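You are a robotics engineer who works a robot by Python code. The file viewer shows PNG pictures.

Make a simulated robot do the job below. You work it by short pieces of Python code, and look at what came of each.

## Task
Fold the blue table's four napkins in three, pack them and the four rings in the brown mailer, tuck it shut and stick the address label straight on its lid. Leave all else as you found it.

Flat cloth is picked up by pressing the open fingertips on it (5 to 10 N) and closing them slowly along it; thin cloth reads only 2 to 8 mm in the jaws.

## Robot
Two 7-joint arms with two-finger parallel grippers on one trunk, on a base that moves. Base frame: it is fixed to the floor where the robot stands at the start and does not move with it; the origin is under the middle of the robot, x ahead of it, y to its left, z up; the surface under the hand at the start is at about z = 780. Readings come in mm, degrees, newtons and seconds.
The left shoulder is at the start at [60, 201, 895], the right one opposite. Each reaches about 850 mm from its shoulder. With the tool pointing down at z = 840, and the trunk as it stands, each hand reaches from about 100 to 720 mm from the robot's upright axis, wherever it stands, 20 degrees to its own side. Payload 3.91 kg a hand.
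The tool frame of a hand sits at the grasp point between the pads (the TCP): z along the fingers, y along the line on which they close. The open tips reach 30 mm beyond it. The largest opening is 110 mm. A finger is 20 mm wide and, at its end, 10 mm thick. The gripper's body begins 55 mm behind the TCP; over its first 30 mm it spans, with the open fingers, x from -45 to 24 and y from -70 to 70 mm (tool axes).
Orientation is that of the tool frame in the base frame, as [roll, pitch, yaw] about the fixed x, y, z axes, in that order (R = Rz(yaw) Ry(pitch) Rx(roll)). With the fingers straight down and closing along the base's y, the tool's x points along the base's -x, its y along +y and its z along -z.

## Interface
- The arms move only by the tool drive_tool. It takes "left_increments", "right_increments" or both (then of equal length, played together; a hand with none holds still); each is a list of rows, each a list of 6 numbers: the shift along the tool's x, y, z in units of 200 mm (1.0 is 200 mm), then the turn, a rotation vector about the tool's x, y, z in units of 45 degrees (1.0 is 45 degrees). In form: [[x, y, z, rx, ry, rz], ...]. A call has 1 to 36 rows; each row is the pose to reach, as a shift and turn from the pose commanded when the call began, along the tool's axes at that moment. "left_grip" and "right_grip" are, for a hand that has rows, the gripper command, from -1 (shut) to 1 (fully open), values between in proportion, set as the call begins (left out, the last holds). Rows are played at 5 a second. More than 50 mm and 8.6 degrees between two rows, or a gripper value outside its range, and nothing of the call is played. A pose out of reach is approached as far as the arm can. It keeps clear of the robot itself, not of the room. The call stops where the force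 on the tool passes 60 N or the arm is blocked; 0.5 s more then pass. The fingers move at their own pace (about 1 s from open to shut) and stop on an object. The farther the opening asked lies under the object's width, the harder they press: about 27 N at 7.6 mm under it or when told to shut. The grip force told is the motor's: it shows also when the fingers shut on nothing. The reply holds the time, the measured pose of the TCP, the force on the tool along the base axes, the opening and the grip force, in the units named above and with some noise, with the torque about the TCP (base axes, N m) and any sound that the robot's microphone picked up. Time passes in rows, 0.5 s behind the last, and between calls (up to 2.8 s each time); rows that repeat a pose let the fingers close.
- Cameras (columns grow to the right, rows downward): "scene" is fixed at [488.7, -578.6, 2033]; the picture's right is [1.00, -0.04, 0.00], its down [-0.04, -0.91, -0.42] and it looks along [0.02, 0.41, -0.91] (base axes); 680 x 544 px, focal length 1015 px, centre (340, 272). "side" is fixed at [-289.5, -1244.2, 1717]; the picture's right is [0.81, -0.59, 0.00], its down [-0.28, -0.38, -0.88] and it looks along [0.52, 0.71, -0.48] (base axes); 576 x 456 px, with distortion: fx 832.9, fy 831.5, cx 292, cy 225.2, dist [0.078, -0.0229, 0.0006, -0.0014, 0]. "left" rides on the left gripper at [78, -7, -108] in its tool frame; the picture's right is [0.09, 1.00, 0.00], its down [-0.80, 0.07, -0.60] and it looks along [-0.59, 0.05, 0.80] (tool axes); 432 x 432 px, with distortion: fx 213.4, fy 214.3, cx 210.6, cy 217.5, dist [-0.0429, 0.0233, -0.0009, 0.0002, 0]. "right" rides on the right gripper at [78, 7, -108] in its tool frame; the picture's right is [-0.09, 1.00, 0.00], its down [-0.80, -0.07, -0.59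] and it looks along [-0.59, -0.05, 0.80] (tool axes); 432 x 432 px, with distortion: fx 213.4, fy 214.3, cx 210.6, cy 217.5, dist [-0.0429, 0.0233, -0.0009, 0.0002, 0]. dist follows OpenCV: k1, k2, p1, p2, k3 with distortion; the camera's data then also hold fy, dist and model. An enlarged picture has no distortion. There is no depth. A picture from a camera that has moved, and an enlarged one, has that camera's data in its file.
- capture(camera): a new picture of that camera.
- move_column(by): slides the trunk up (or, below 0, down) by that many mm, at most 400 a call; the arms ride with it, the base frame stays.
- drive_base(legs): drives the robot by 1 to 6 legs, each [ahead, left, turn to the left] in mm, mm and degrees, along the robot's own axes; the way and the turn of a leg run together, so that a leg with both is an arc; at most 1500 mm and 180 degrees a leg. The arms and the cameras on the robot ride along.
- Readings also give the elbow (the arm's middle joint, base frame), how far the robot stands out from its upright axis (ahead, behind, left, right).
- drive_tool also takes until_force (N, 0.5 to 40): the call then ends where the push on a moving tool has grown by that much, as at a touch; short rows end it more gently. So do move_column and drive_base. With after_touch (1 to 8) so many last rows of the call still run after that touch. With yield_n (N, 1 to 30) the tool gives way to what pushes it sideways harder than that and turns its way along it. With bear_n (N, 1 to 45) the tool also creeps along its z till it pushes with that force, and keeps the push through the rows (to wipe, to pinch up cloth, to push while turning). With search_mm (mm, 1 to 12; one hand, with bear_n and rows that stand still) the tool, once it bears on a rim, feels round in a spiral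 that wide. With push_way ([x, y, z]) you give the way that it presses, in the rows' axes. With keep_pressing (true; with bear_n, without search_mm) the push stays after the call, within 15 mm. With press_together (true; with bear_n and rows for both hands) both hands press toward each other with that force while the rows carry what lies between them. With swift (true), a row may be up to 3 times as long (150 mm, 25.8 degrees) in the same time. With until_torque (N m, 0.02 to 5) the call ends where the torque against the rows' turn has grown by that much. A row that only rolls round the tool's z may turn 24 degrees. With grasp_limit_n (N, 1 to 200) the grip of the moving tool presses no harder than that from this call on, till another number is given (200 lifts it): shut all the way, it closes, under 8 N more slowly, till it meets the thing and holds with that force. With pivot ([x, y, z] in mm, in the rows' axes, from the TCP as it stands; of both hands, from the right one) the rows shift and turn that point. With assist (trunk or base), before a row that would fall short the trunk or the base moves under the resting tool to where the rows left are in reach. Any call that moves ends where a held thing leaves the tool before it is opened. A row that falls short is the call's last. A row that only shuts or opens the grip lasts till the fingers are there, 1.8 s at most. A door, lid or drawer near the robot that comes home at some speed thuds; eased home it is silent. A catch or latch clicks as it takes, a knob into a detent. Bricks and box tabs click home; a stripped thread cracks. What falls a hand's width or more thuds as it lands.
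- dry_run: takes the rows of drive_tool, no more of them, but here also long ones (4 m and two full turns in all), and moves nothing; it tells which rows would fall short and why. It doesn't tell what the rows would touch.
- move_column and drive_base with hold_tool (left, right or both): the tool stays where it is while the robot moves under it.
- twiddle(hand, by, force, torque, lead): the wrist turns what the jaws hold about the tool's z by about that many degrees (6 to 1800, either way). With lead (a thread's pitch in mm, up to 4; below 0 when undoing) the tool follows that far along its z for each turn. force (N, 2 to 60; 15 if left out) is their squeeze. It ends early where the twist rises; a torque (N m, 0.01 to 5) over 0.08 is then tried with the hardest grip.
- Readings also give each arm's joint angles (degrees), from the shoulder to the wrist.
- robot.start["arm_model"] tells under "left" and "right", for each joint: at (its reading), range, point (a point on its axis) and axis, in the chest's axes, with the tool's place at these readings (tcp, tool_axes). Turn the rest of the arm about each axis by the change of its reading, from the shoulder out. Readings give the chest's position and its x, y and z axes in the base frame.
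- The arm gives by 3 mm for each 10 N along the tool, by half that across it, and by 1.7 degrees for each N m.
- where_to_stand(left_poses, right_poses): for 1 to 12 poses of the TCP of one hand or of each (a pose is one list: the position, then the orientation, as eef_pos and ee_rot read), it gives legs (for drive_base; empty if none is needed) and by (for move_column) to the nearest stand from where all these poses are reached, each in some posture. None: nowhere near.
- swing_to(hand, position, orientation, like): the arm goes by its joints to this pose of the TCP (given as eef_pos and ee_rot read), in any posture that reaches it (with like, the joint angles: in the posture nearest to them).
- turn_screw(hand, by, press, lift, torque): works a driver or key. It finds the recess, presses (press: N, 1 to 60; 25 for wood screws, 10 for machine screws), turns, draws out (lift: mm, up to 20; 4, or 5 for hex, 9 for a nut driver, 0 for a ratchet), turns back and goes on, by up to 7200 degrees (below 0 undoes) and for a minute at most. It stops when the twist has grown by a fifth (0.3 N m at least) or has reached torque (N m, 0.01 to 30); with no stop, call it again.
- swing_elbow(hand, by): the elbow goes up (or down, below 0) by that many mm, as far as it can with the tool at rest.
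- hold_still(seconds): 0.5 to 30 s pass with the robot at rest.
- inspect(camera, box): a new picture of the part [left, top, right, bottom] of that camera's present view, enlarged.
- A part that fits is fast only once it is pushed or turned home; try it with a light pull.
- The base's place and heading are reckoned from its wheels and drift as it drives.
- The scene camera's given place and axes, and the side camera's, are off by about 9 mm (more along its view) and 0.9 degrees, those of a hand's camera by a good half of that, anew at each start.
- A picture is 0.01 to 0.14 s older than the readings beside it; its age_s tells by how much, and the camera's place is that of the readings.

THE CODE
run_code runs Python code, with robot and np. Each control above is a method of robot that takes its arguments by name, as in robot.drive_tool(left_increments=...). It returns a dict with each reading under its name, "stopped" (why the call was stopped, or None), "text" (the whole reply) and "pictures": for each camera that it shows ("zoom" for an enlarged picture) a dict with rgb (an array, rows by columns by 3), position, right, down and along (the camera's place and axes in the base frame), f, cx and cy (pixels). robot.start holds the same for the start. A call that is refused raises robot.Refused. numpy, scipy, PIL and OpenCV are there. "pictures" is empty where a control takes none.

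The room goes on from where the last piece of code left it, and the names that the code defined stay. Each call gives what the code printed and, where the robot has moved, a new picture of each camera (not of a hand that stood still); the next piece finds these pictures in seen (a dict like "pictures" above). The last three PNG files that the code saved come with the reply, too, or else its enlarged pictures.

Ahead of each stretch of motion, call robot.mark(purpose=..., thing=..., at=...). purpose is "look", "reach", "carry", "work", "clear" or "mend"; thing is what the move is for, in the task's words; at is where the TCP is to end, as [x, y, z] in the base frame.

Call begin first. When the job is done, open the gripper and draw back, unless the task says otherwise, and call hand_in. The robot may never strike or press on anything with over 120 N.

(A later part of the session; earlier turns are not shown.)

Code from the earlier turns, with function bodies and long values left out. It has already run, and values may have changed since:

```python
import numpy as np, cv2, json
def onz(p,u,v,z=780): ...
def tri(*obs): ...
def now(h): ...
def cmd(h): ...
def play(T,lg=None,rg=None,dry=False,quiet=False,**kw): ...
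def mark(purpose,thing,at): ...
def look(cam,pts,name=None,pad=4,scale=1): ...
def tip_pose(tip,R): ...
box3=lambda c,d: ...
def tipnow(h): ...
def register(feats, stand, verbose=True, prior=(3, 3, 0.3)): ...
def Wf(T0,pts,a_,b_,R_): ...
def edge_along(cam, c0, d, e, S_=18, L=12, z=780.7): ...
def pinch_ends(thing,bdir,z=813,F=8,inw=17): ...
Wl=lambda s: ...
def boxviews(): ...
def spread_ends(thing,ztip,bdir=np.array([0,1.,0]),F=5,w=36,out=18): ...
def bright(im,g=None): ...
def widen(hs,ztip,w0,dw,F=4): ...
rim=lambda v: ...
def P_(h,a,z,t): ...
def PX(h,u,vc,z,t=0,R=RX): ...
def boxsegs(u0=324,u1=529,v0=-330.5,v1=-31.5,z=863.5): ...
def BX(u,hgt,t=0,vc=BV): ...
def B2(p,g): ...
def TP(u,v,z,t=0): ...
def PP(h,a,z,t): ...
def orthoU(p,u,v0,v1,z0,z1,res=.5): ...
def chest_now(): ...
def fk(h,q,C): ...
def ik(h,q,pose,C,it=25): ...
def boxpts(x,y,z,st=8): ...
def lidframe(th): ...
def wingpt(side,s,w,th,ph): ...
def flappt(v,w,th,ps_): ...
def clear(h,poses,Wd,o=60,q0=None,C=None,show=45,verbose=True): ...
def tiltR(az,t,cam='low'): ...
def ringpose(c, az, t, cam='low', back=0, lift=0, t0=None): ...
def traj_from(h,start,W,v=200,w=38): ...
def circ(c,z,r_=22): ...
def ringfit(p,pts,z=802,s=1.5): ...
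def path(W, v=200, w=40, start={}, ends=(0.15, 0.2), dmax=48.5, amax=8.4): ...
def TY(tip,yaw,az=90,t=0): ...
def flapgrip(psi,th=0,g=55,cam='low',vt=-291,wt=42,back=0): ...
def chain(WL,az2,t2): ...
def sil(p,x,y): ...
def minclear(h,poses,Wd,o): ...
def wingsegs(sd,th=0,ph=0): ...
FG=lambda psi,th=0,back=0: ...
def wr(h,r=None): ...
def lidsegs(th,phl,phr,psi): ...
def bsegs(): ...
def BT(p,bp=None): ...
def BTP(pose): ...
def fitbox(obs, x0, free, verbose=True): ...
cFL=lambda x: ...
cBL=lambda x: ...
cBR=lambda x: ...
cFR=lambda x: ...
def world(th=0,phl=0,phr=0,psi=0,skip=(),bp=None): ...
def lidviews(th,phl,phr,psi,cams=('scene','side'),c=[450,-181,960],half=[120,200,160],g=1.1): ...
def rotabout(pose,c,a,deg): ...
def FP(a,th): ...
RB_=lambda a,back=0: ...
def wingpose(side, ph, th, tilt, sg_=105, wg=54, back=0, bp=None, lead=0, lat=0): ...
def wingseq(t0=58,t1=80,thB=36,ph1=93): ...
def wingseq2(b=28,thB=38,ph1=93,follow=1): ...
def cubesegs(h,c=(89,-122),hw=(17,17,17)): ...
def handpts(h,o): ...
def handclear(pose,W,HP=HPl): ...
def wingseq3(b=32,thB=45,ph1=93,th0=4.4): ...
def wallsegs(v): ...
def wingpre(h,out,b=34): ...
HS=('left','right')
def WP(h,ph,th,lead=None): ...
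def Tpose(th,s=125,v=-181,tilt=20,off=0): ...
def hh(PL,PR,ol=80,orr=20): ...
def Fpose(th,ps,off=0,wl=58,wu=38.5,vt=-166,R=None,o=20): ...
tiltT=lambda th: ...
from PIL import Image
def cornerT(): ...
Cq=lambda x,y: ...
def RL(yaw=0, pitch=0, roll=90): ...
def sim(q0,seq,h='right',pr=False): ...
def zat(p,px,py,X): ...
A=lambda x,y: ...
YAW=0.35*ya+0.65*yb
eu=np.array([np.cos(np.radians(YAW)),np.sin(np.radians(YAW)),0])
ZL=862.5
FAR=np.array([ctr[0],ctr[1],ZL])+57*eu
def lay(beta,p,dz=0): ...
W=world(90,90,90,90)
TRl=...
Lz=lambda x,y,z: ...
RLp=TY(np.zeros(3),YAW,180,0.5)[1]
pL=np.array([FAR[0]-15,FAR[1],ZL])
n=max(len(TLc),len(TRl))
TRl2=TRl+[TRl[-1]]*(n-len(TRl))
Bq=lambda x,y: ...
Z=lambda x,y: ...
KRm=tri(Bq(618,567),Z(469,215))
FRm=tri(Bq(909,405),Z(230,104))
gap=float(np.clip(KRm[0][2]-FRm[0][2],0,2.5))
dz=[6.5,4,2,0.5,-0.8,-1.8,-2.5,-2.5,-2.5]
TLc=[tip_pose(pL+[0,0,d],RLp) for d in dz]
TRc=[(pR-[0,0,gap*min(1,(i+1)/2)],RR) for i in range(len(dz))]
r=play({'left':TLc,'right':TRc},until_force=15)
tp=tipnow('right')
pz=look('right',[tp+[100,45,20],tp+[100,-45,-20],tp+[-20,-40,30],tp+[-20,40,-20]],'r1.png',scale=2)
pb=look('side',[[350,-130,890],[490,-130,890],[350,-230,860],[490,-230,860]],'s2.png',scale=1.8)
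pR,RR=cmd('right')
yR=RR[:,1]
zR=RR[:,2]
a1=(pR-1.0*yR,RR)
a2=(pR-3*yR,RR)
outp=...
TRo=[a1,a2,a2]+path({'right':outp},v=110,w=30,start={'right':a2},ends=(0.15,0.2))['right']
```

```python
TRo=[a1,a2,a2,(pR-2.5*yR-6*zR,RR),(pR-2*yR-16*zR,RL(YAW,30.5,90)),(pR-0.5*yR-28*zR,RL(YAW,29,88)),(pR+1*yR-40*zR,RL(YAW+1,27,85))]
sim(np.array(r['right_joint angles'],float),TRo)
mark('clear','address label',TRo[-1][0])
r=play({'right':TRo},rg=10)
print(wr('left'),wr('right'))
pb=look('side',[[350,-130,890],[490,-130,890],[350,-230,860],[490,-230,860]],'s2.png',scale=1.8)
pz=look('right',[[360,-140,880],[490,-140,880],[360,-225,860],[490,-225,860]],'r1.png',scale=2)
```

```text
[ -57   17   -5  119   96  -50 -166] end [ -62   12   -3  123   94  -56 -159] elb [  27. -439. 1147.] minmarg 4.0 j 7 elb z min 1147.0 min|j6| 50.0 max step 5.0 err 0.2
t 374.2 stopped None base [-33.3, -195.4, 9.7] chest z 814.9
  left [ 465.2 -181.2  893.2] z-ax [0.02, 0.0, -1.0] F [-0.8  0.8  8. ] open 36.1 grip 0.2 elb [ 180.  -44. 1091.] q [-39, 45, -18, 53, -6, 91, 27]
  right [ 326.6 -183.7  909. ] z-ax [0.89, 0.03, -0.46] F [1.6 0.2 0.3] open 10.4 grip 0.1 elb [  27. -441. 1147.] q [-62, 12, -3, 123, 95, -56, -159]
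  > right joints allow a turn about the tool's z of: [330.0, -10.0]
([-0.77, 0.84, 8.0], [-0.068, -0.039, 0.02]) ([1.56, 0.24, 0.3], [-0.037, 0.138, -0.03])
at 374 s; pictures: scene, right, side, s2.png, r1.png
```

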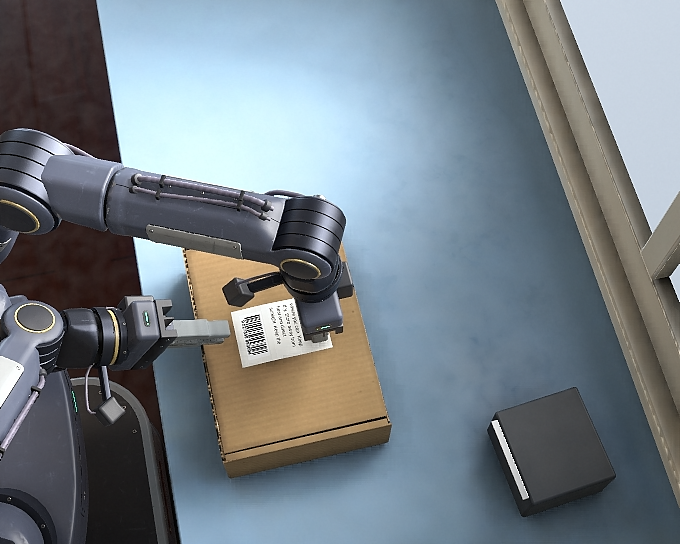

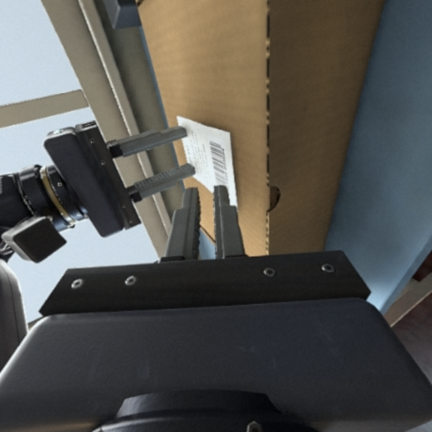

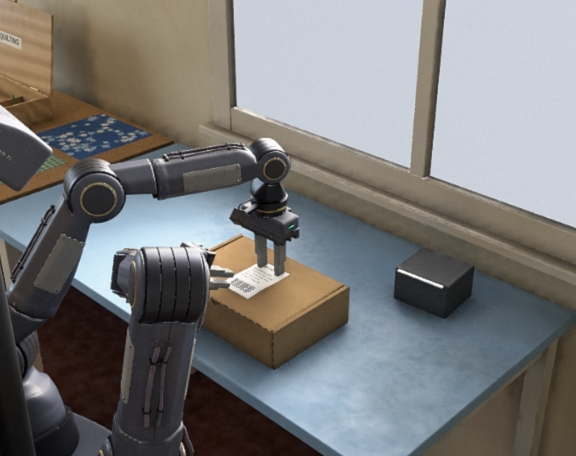

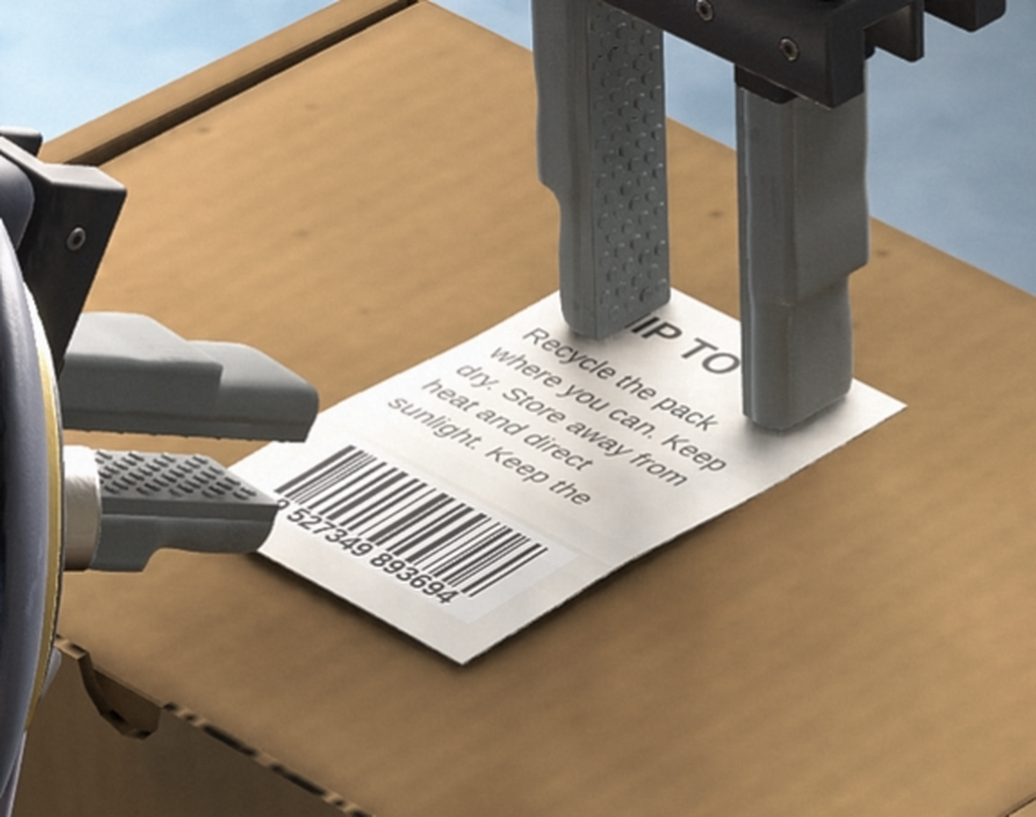

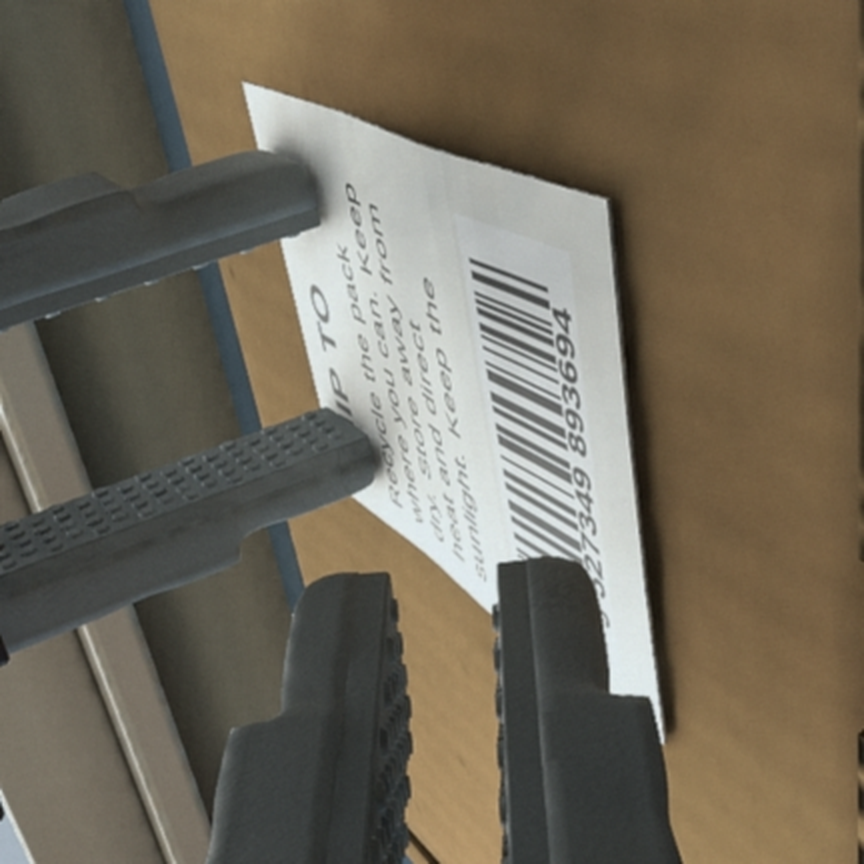

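```python
C=chest_now(); qr=np.array(r['right_joint angles'],float)
park=tip_pose(np.array([335,-345,1000.]),RL(8,6,60))
TRp=path({'right':[tip_pose(np.array([342,-250,930.]),RL(4,18,75)),park]},v=150,w=30,ends=(0.5,0.15))['right']
sim(qr,TRp); clear('right',TRp,W,o=60)
def dab(u0,u1,z0,z1):
    P=lambda u,z: tip_pose(np.array([u,FAR[1]+(u-FAR[0])*eu[1],z]),RLp)
    return [P(u0,z0+3.5),P(u0+(u1-u0)*0.2,z0+8),P(u0+(u1-u0)*0.6,z1+10),P(u0+(u1-u0)*0.92,z1+7),P(u1,z1+3),P(u1,z1-0.3),P(u1,z1-2.2),P(u1,z1-2.9),P(u1,z1-2.9),P(u1,z1-2.9),P(u1,z1-2.9)]
D1=dab(465,424,862.6,862.3); D2=dab(424,384,862.3,861.9)
TLd=[cmd('left')]*1+D1
n=max(len(TLd),len(TRp)); TLd=TLd+[TLd[-1]]*(n-len(TLd)); TRp2=TRp+[TRp[-1]]*(n-len(TRp))
print(len(TLd),len(TRp),hh(TLd,TRp2,36,60),hh(D2,[park]*len(D2),36,80))
play({'left':TLd,'right':TRp2},dry=True)
```

```text
[ -62   12   -3  123   95  -56 -159] end [ -56  -29  -13  138   74  -41 -151] elb [-100. -613. 1047.] minmarg 14.0 j 4 elb z min 1047.0 min|j6| 41.0 max step 7.0 err 0.2
right 10 rows ikerr 0.2 q end [-56, -29, -13, 138, 74, -41, -151] qmin [-61, -29, -13, 124, 74, -55, -157] qmax [-56, 11, -3, 138, 93, -41, -148] elbow [-100. -613. 1047.] 
     [('finger', 'lid', 2, 0), ('finger', 'flap', 5, 0), ('finger', 'box', 5, 0)]
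12 10 (np.float64(45.2), 3, 'camera', 'finger') (np.float64(80.7), 6, 'body', 'finger')
12 rows: every row is in reach
at 374 s; pictures: scene, side
```

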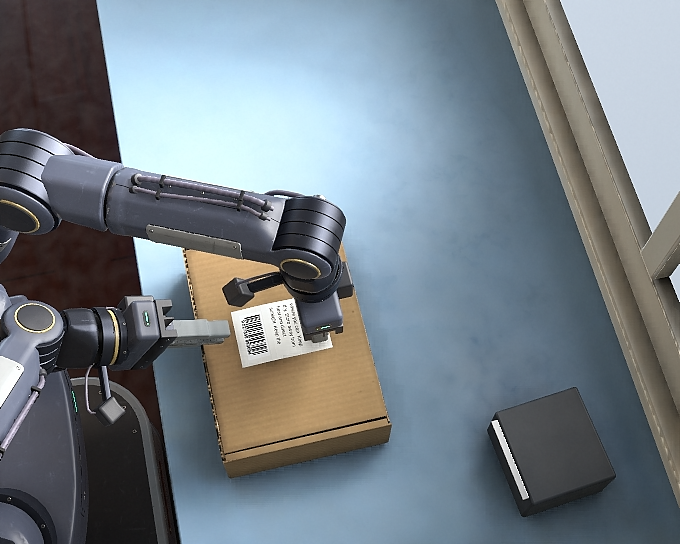

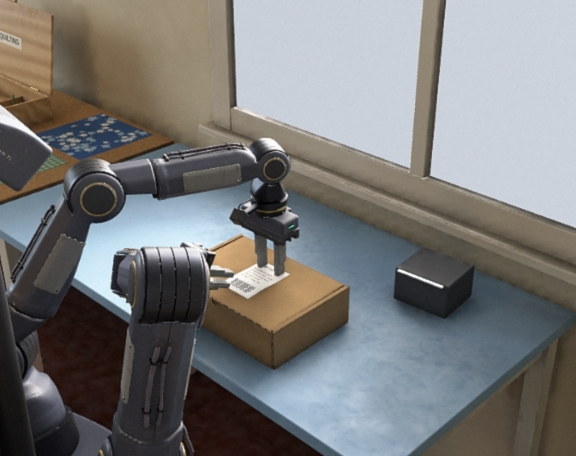

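```python
mark('work','address label',TLd[-1][0])
r=play({'left':TLd,'right':TRp2})
print(wr('left'),wr('right'))
pb=look('side',[[350,-130,890],[490,-130,890],[350,-230,860],[490,-230,860]],'s2.png',scale=1.8)
pa=look('scene',[[310,-345,864],[540,-345,864],[310,-20,864],[540,-20,864]],'s1.png',scale=1.6)
```

```text
t 376.7 stopped None base [-33.3, -195.4, 9.7] chest z 814.9
  left [ 424.2 -182.2  892.3] z-ax [0.02, 0.0, -1.0] F [-0.4  2.   4.8] open 35.8 grip 0.0 elb [ 148.  -29. 1113.] q [-44, 39, -18, 65, -7, 86, 30]
  right [ 304.8 -349.9 1002. ] z-ax [0.98, 0.14, -0.1] F [2.2 0.2 0.7] open 10.4 grip 0.0 elb [-100. -614. 1045.] q [-56, -29, -12, 138, 74, -41, -151]
  > left joints allow a turn about the tool's z of: [220.0, -180.0]
  > right joints allow a turn about the tool's z of: [340.0, -20.0]
([-0.37, 1.99, 4.8], [-0.095, -0.024, 0.02]) ([2.17, 0.24, 0.7], [-0.039, 0.128, 0.01])
at 377 s; pictures: scene, right, left, side, s2.png, s1.png
```

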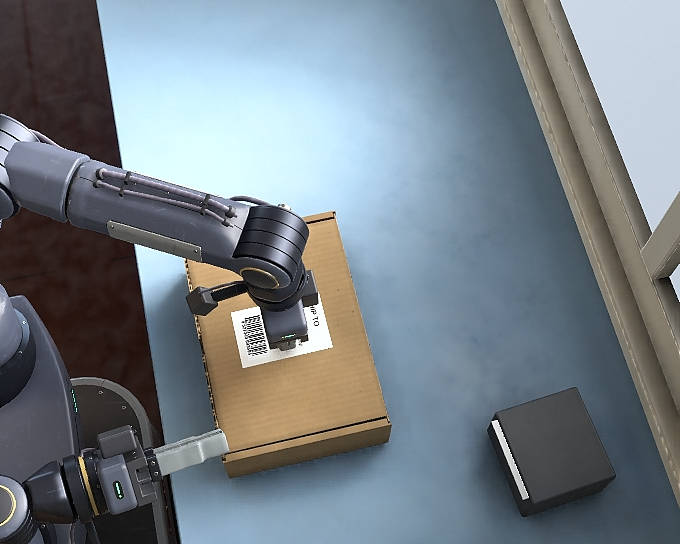

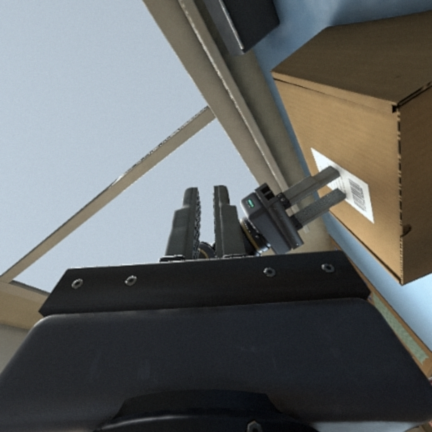

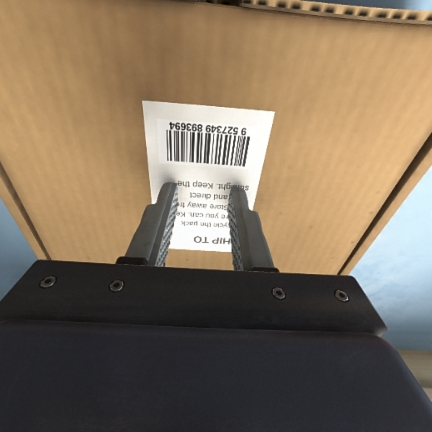

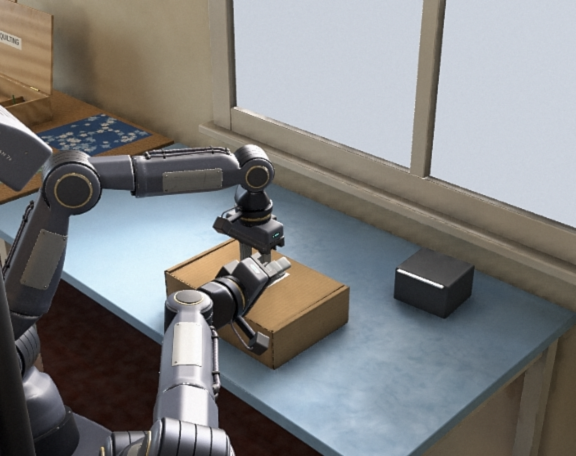

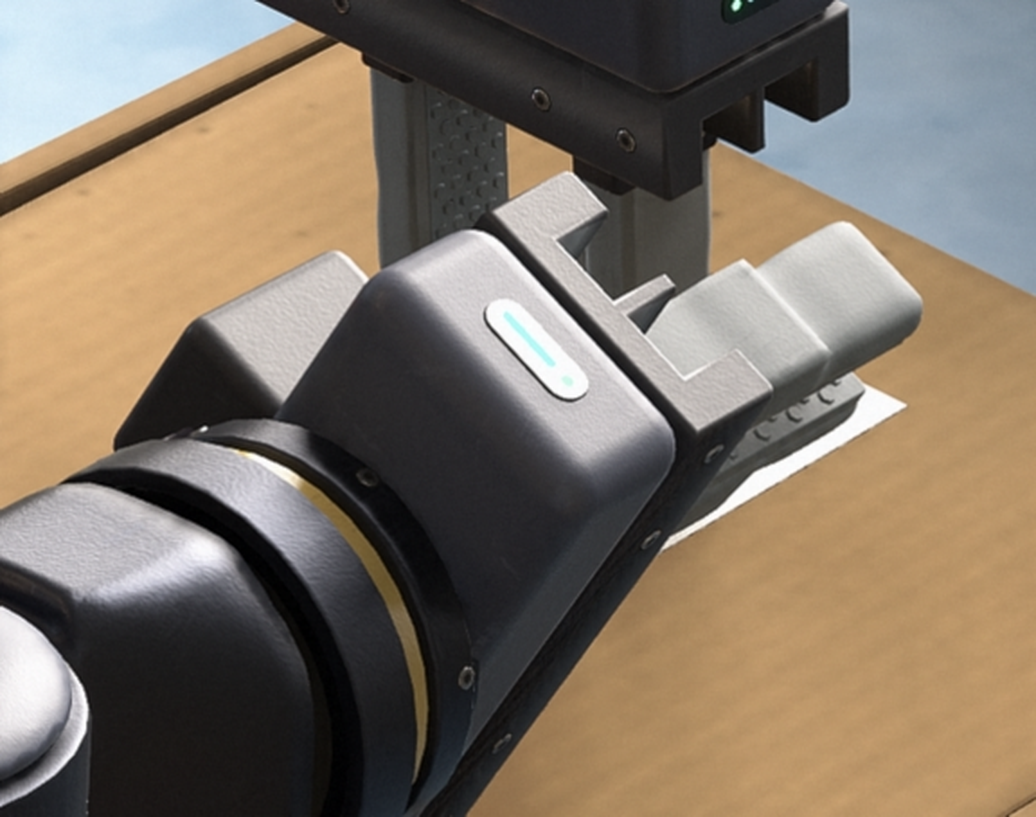

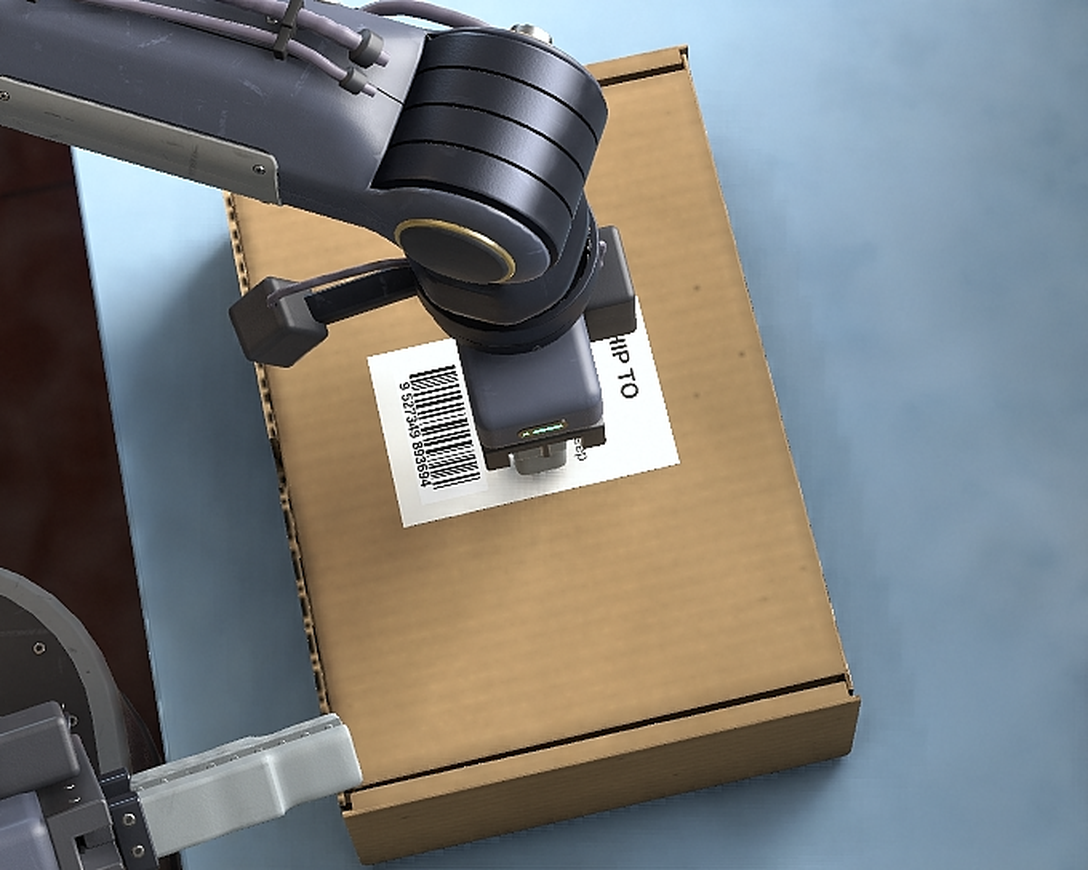

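```python
p0,R0=cmd('left')
D2=[(p0-[0,0,1.2],R0)]*3+dab(424,384,862.0,860.6)
mark('work','address label',D2[-1][0])
r=play({'left':D2,'right':[cmd('right')]*len(D2)},rg=90)
print(wr('left'),wr('right'))
pz=look('right',[[360,-140,870],[490,-140,870],[360,-225,860],[490,-225,860]],'r1.png',scale=2)
```

```text
t 379.6 stopped None base [-33.3, -195.4, 9.7] chest z 814.9
  left [ 384.5 -182.7  891.3] z-ax [0.02, 0.0, -1.0] F [0.4 2.2 7.3] open 36.0 grip 0.0 elb [ 120.  -13. 1128.] q [-47, 33, -18, 74, -8, 84, 34]
  right [ 305.3 -349.8 1001.9] z-ax [0.98, 0.14, -0.11] F [1.9 0.2 0.8] open 90.3 grip 0.0 elb [-100. -613. 1046.] q [-56, -29, -12, 138, 75, -41, -151]
  > left joints allow a turn about the tool's z of: [220.0, -180.0]
  > right joints allow a turn about the tool's z of: [340.0, -20.0]
([0.37, 2.17, 7.3], [-0.102, -0.064, 0.0]) ([1.86, 0.19, 0.8], [-0.028, 0.137, 0.02])
at 380 s; pictures: scene, right, left, side, r1.png
```

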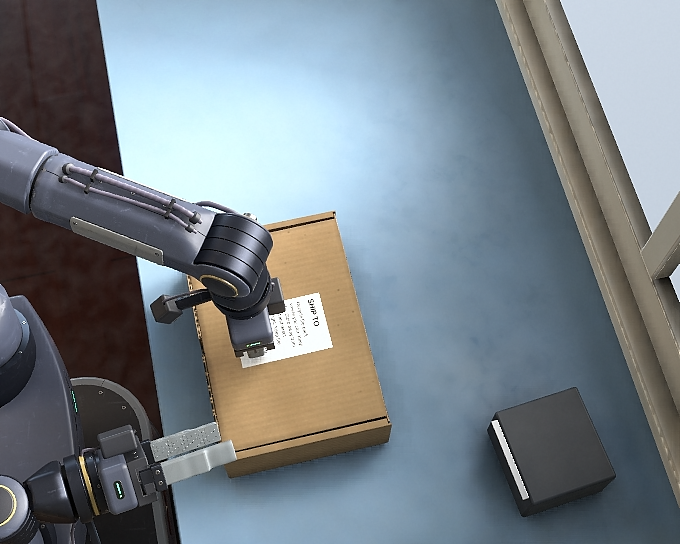

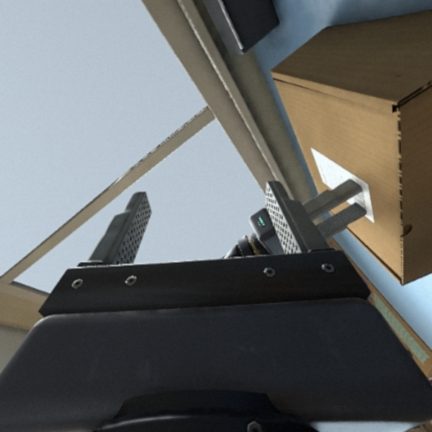

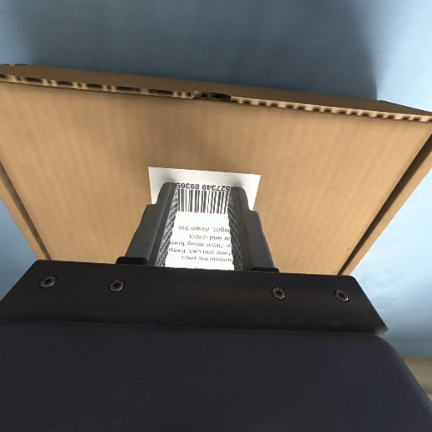

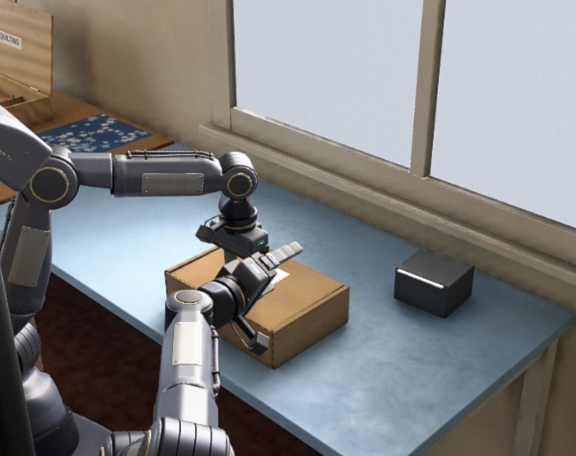

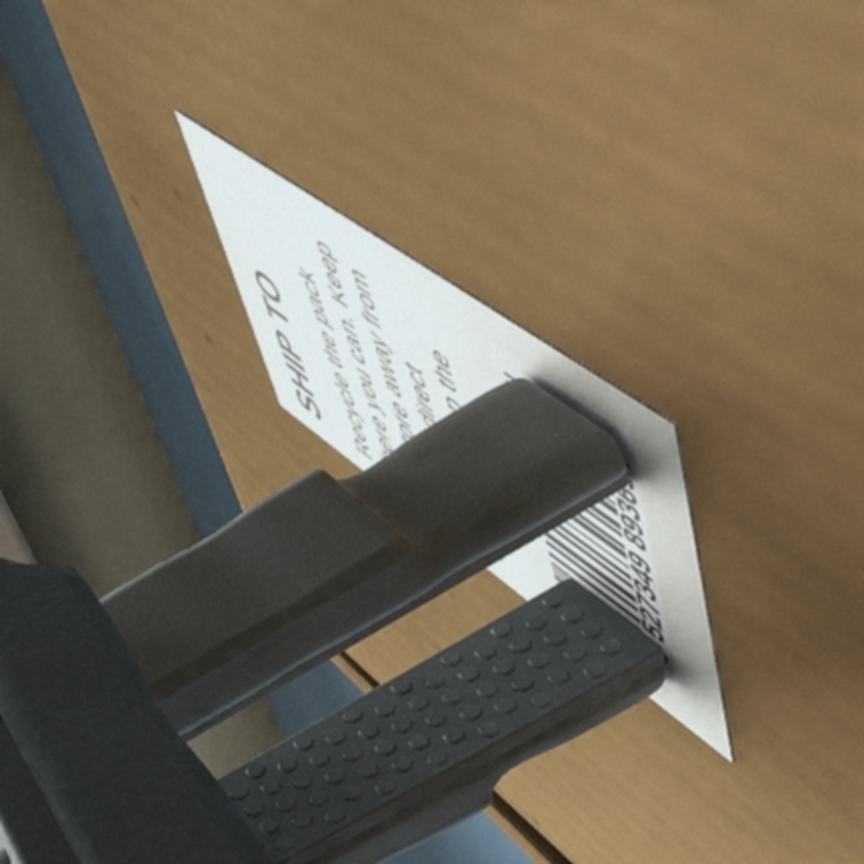

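```python
p0,R0=cmd('left')
TLu=path({'left':[(p0+[0,0,20],R0),tip_pose(np.array([392,-160,945.]),TY(np.zeros(3),0,180,4)[1])]},v=110,w=30,ends=(0.2,0.6))['left']
mark('clear','address label',TLu[-1][0])
r=play({'left':TLu})
pz=look('right',[[360,-140,870],[490,-140,870],[360,-225,860],[490,-225,860]],'r1.png',scale=2)
pl=look('left',[[355,-135,862],[490,-135,862],[355,-230,862],[490,-230,862]],'l1.png',scale=2)
pz2=look('right',[[320,-330,870],[530,-330,870],[320,-40,860],[530,-40,860],[320,-330,790]],'r2.png',scale=2)
```

```text
t 381.9 stopped None base [-33.3, -195.4, 9.7] chest z 814.9
  left [ 390.9 -159.9  974.9] z-ax [0.07, -0.0, -1.0] F [-0.   0.4 -0.5] open 36.1 grip 0.0 elb [ 110.   -1. 1132.] q [-48, 30, -18, 62, -10, 95, 31]
  right [ 305.6 -349.9 1001.9] z-ax [0.98, 0.14, -0.11] F [1.8 0.1 0.6] open 90.3 grip 0.1 elb [-100. -613. 1046.] q [-56, -29, -12, 138, 75, -41, -151]
  > left joints allow a turn about the tool's z of: [220.0, -180.0]
at 382 s; pictures: scene, left, side, r1.png, l1.png, r2.png
```

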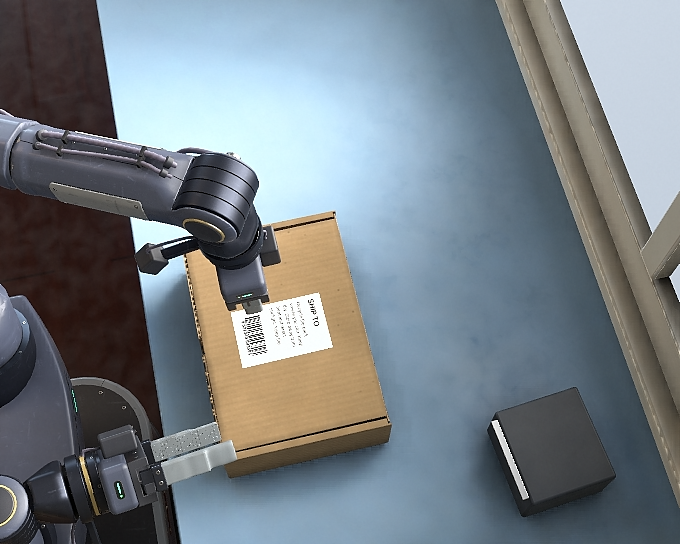

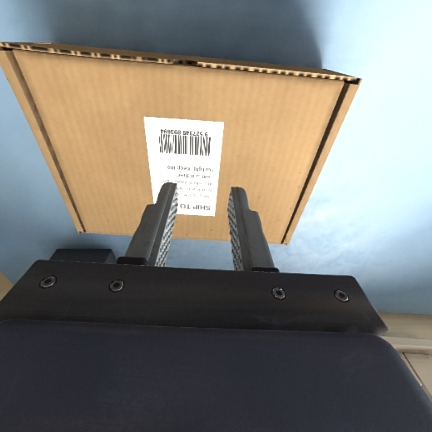

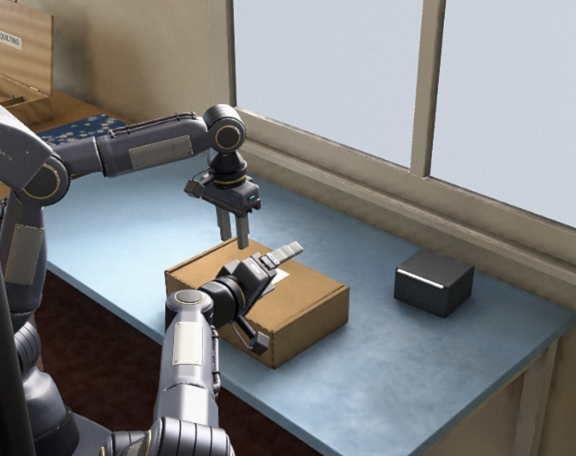

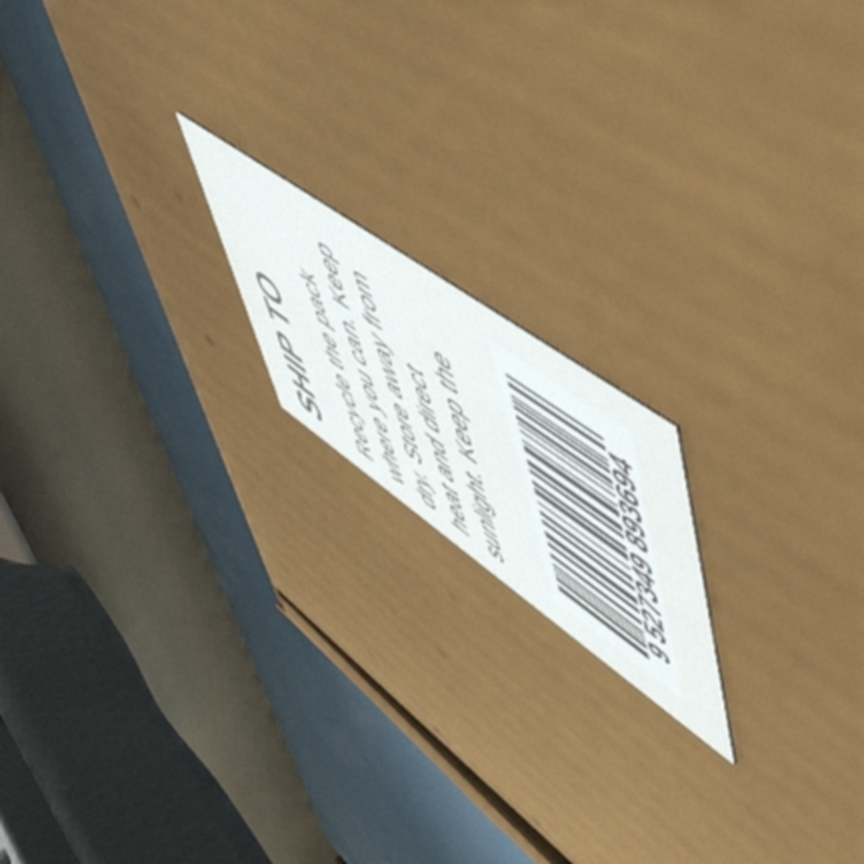

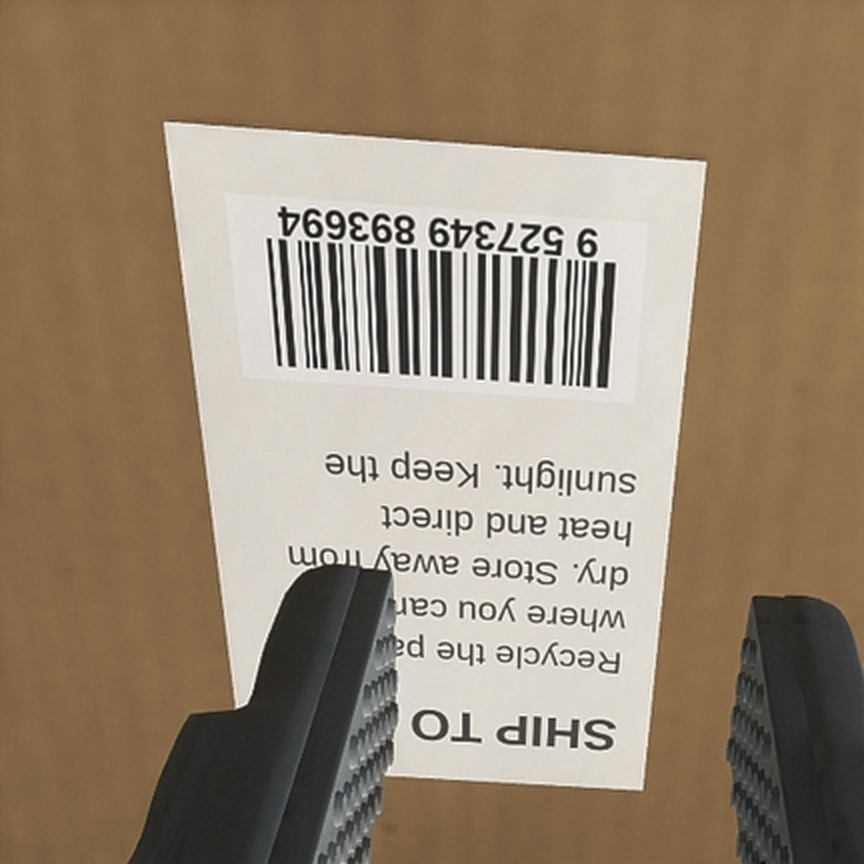

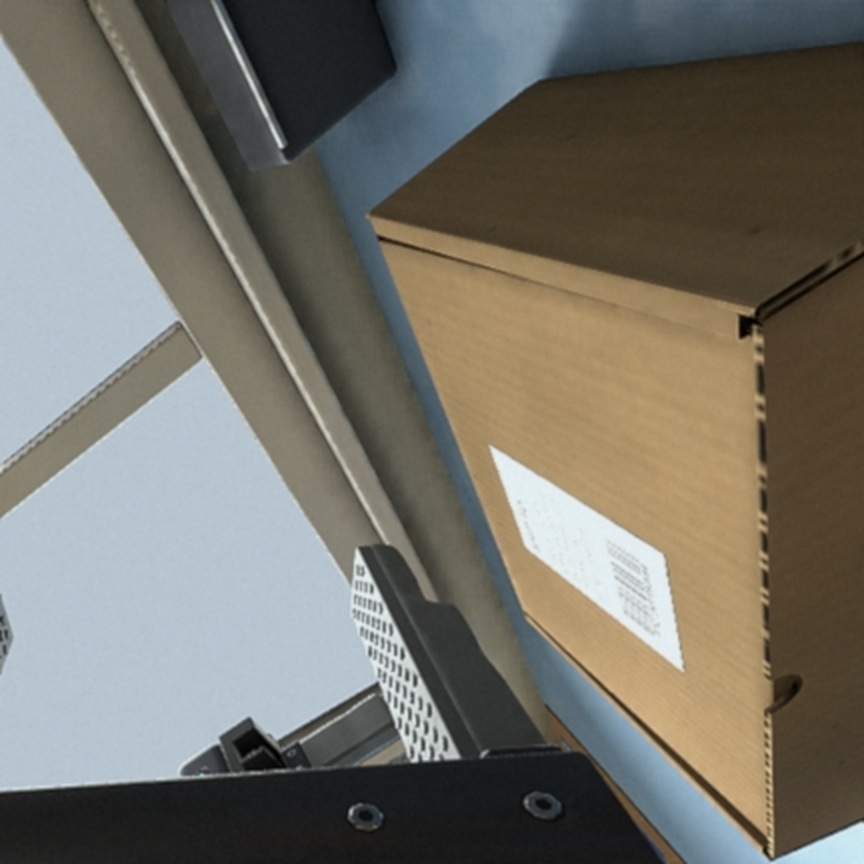

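```python
TLu=path({'left':[tip_pose(np.array([345,-20,1000.]),TY(np.zeros(3),-5,180,12)[1])]},v=170,w=30,ends=(0.5,0.15))['left']
C=chest_now(); clear('left',TLu,W,o=90)
mark('clear','mailer',TLu[-1][0])
r=play({'left':TLu},lg=100)
pa=look('scene',[[310,-345,864],[540,-345,864],[310,-20,864],[540,-20,864]],'s1.png',scale=1.8)
s0=robot.start['pictures']; s1_=robot.capture(camera='scene')['pictures']['scene']['rgb']; d1=robot.capture(camera='side')['pictures']['side']['rgb']
Image.fromarray(np.hstack([s0['scene']['rgb'],s1_])).save('cmp1.png')
Image.fromarray(np.hstack([s0['side']['rgb'],d1])).save('cmp2.png')
```

```text
left 8 rows ikerr 0.2 q end [-48, 7, -20, 76, -21, 96, 18] qmin [-48, 7, -20, 64, -21, 94, 18] qmax [-48, 29, -18, 76, -11, 96, 30] elbow [  23.  103. 1141.] 
     []
t 383.9 stopped None base [-33.3, -195.4, 9.7] chest z 814.9
  left [ 339.4  -19.6 1029.5] z-ax [0.2, 0.0, -0.98] F [ 0.1  0.3 -0.5] open 100.2 grip 0.1 elb [  25.  103. 1141.] q [-47, 7, -19, 75, -21, 96, 18]
  right [ 305.2 -349.7 1002.5] z-ax [0.98, 0.14, -0.11] F [1.9 0.4 0.7] open 90.3 grip 0.0 elb [-100. -614. 1045.] q [-56, -29, -12, 138, 75, -41, -151]
  > left joints allow a turn about the tool's z of: [190.0, -150.0]
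at 384 s; pictures: scene, left, side, s1.png, cmp1.png, cmp2.png
```

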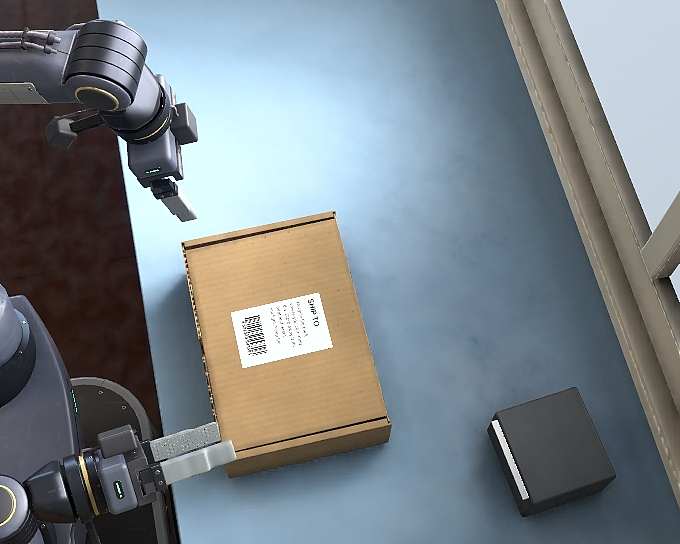

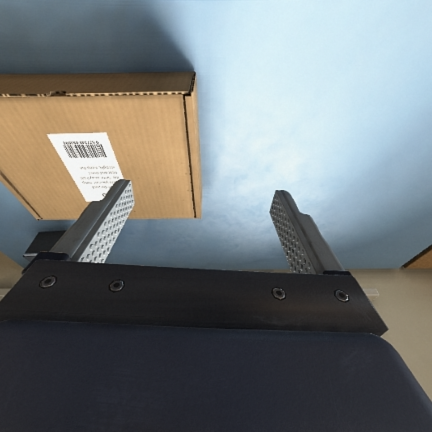

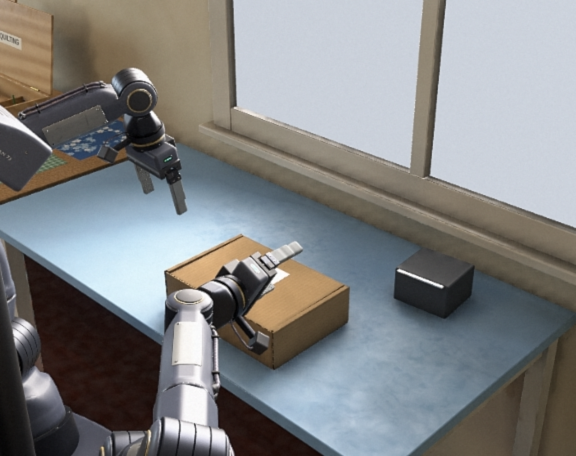

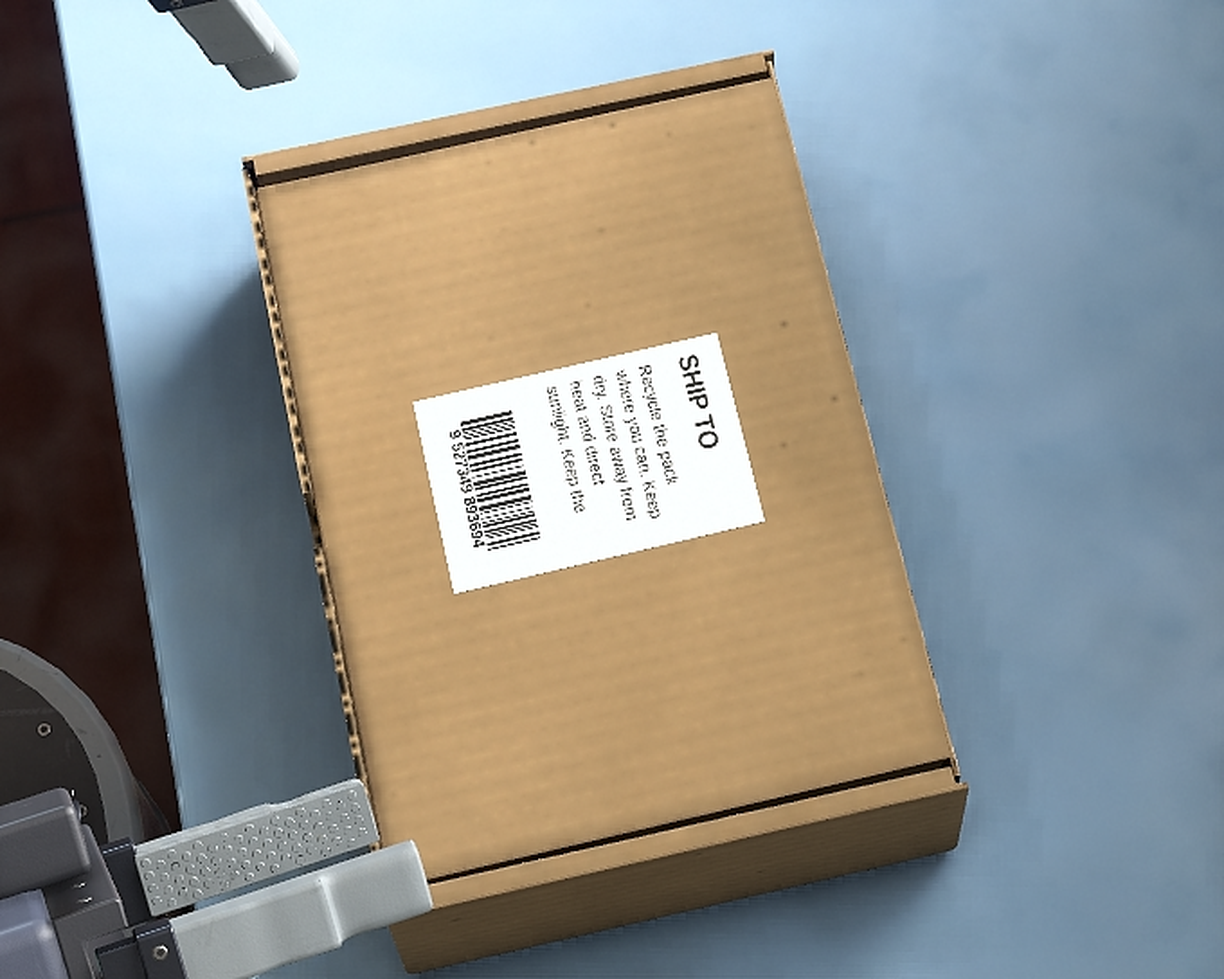

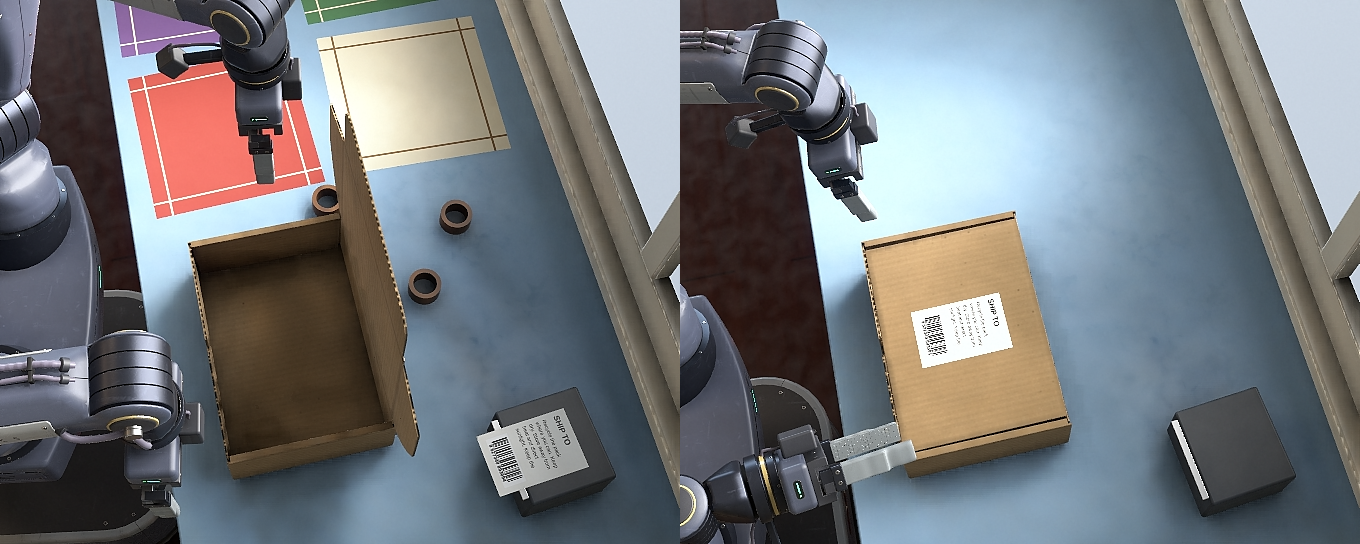

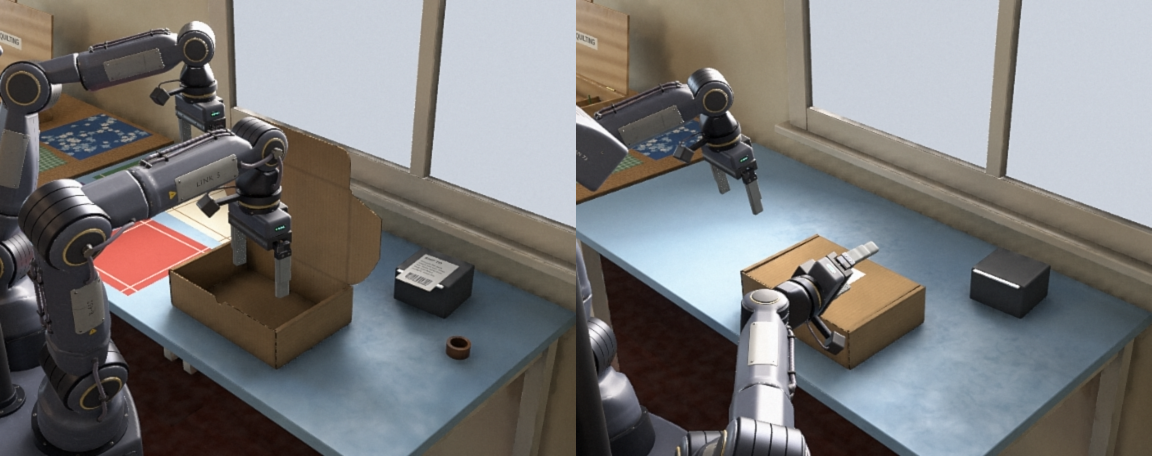

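```python
O=lambda x,y: onz(pa,x/1.8,y/1.8,862.5)
lab=[O(413,402),O(454,594),O(765,521),O(717,333)]   # FL FR BR BL
hd=lambda a,b: np.degrees(np.arctan2((b-a)[1],(b-a)[0]))
print('label long edges',hd(lab[0],lab[3]),hd(lab[1],lab[2]),'centre',np.mean(lab,0))
lFL,lBL,lBR,lR=O(259,187),O(768,78),O(949,758),O(432,877)
print('lid side edges',hd(lFL,lBL),hd(lR,lBR),'centre',(lFL+lBR)/2)
print('box corner FL now',onz(pa,243/1.8,158/1.8,863.5),'BR',onz(pa,968/1.8,784/1.8,863.5))
for h in HS:
    p,R=now(h); P=np.vstack(list(handpts(h,95).values()))@R.T+p
    print(h,'distance to box',W['box'].query(P)[0].min().round(0))
```

```text
label long edges 1.3222690913286497 1.3994636303500934 centre [ 422.8 -182.   862.5]
lid side edges 1.0181021318093664 0.642087479781077 centre [ 424.1 -182.7  862.5]
box corner FL now [320.3 -33.5 863.5] BR [ 528.1 -329.9  863.5]
left distance to box 134.0
right distance to box 81.0
at 384 s; pictures: none, as the robot has not moved
```

Request:
hand_in()

```text
Handed in.
```

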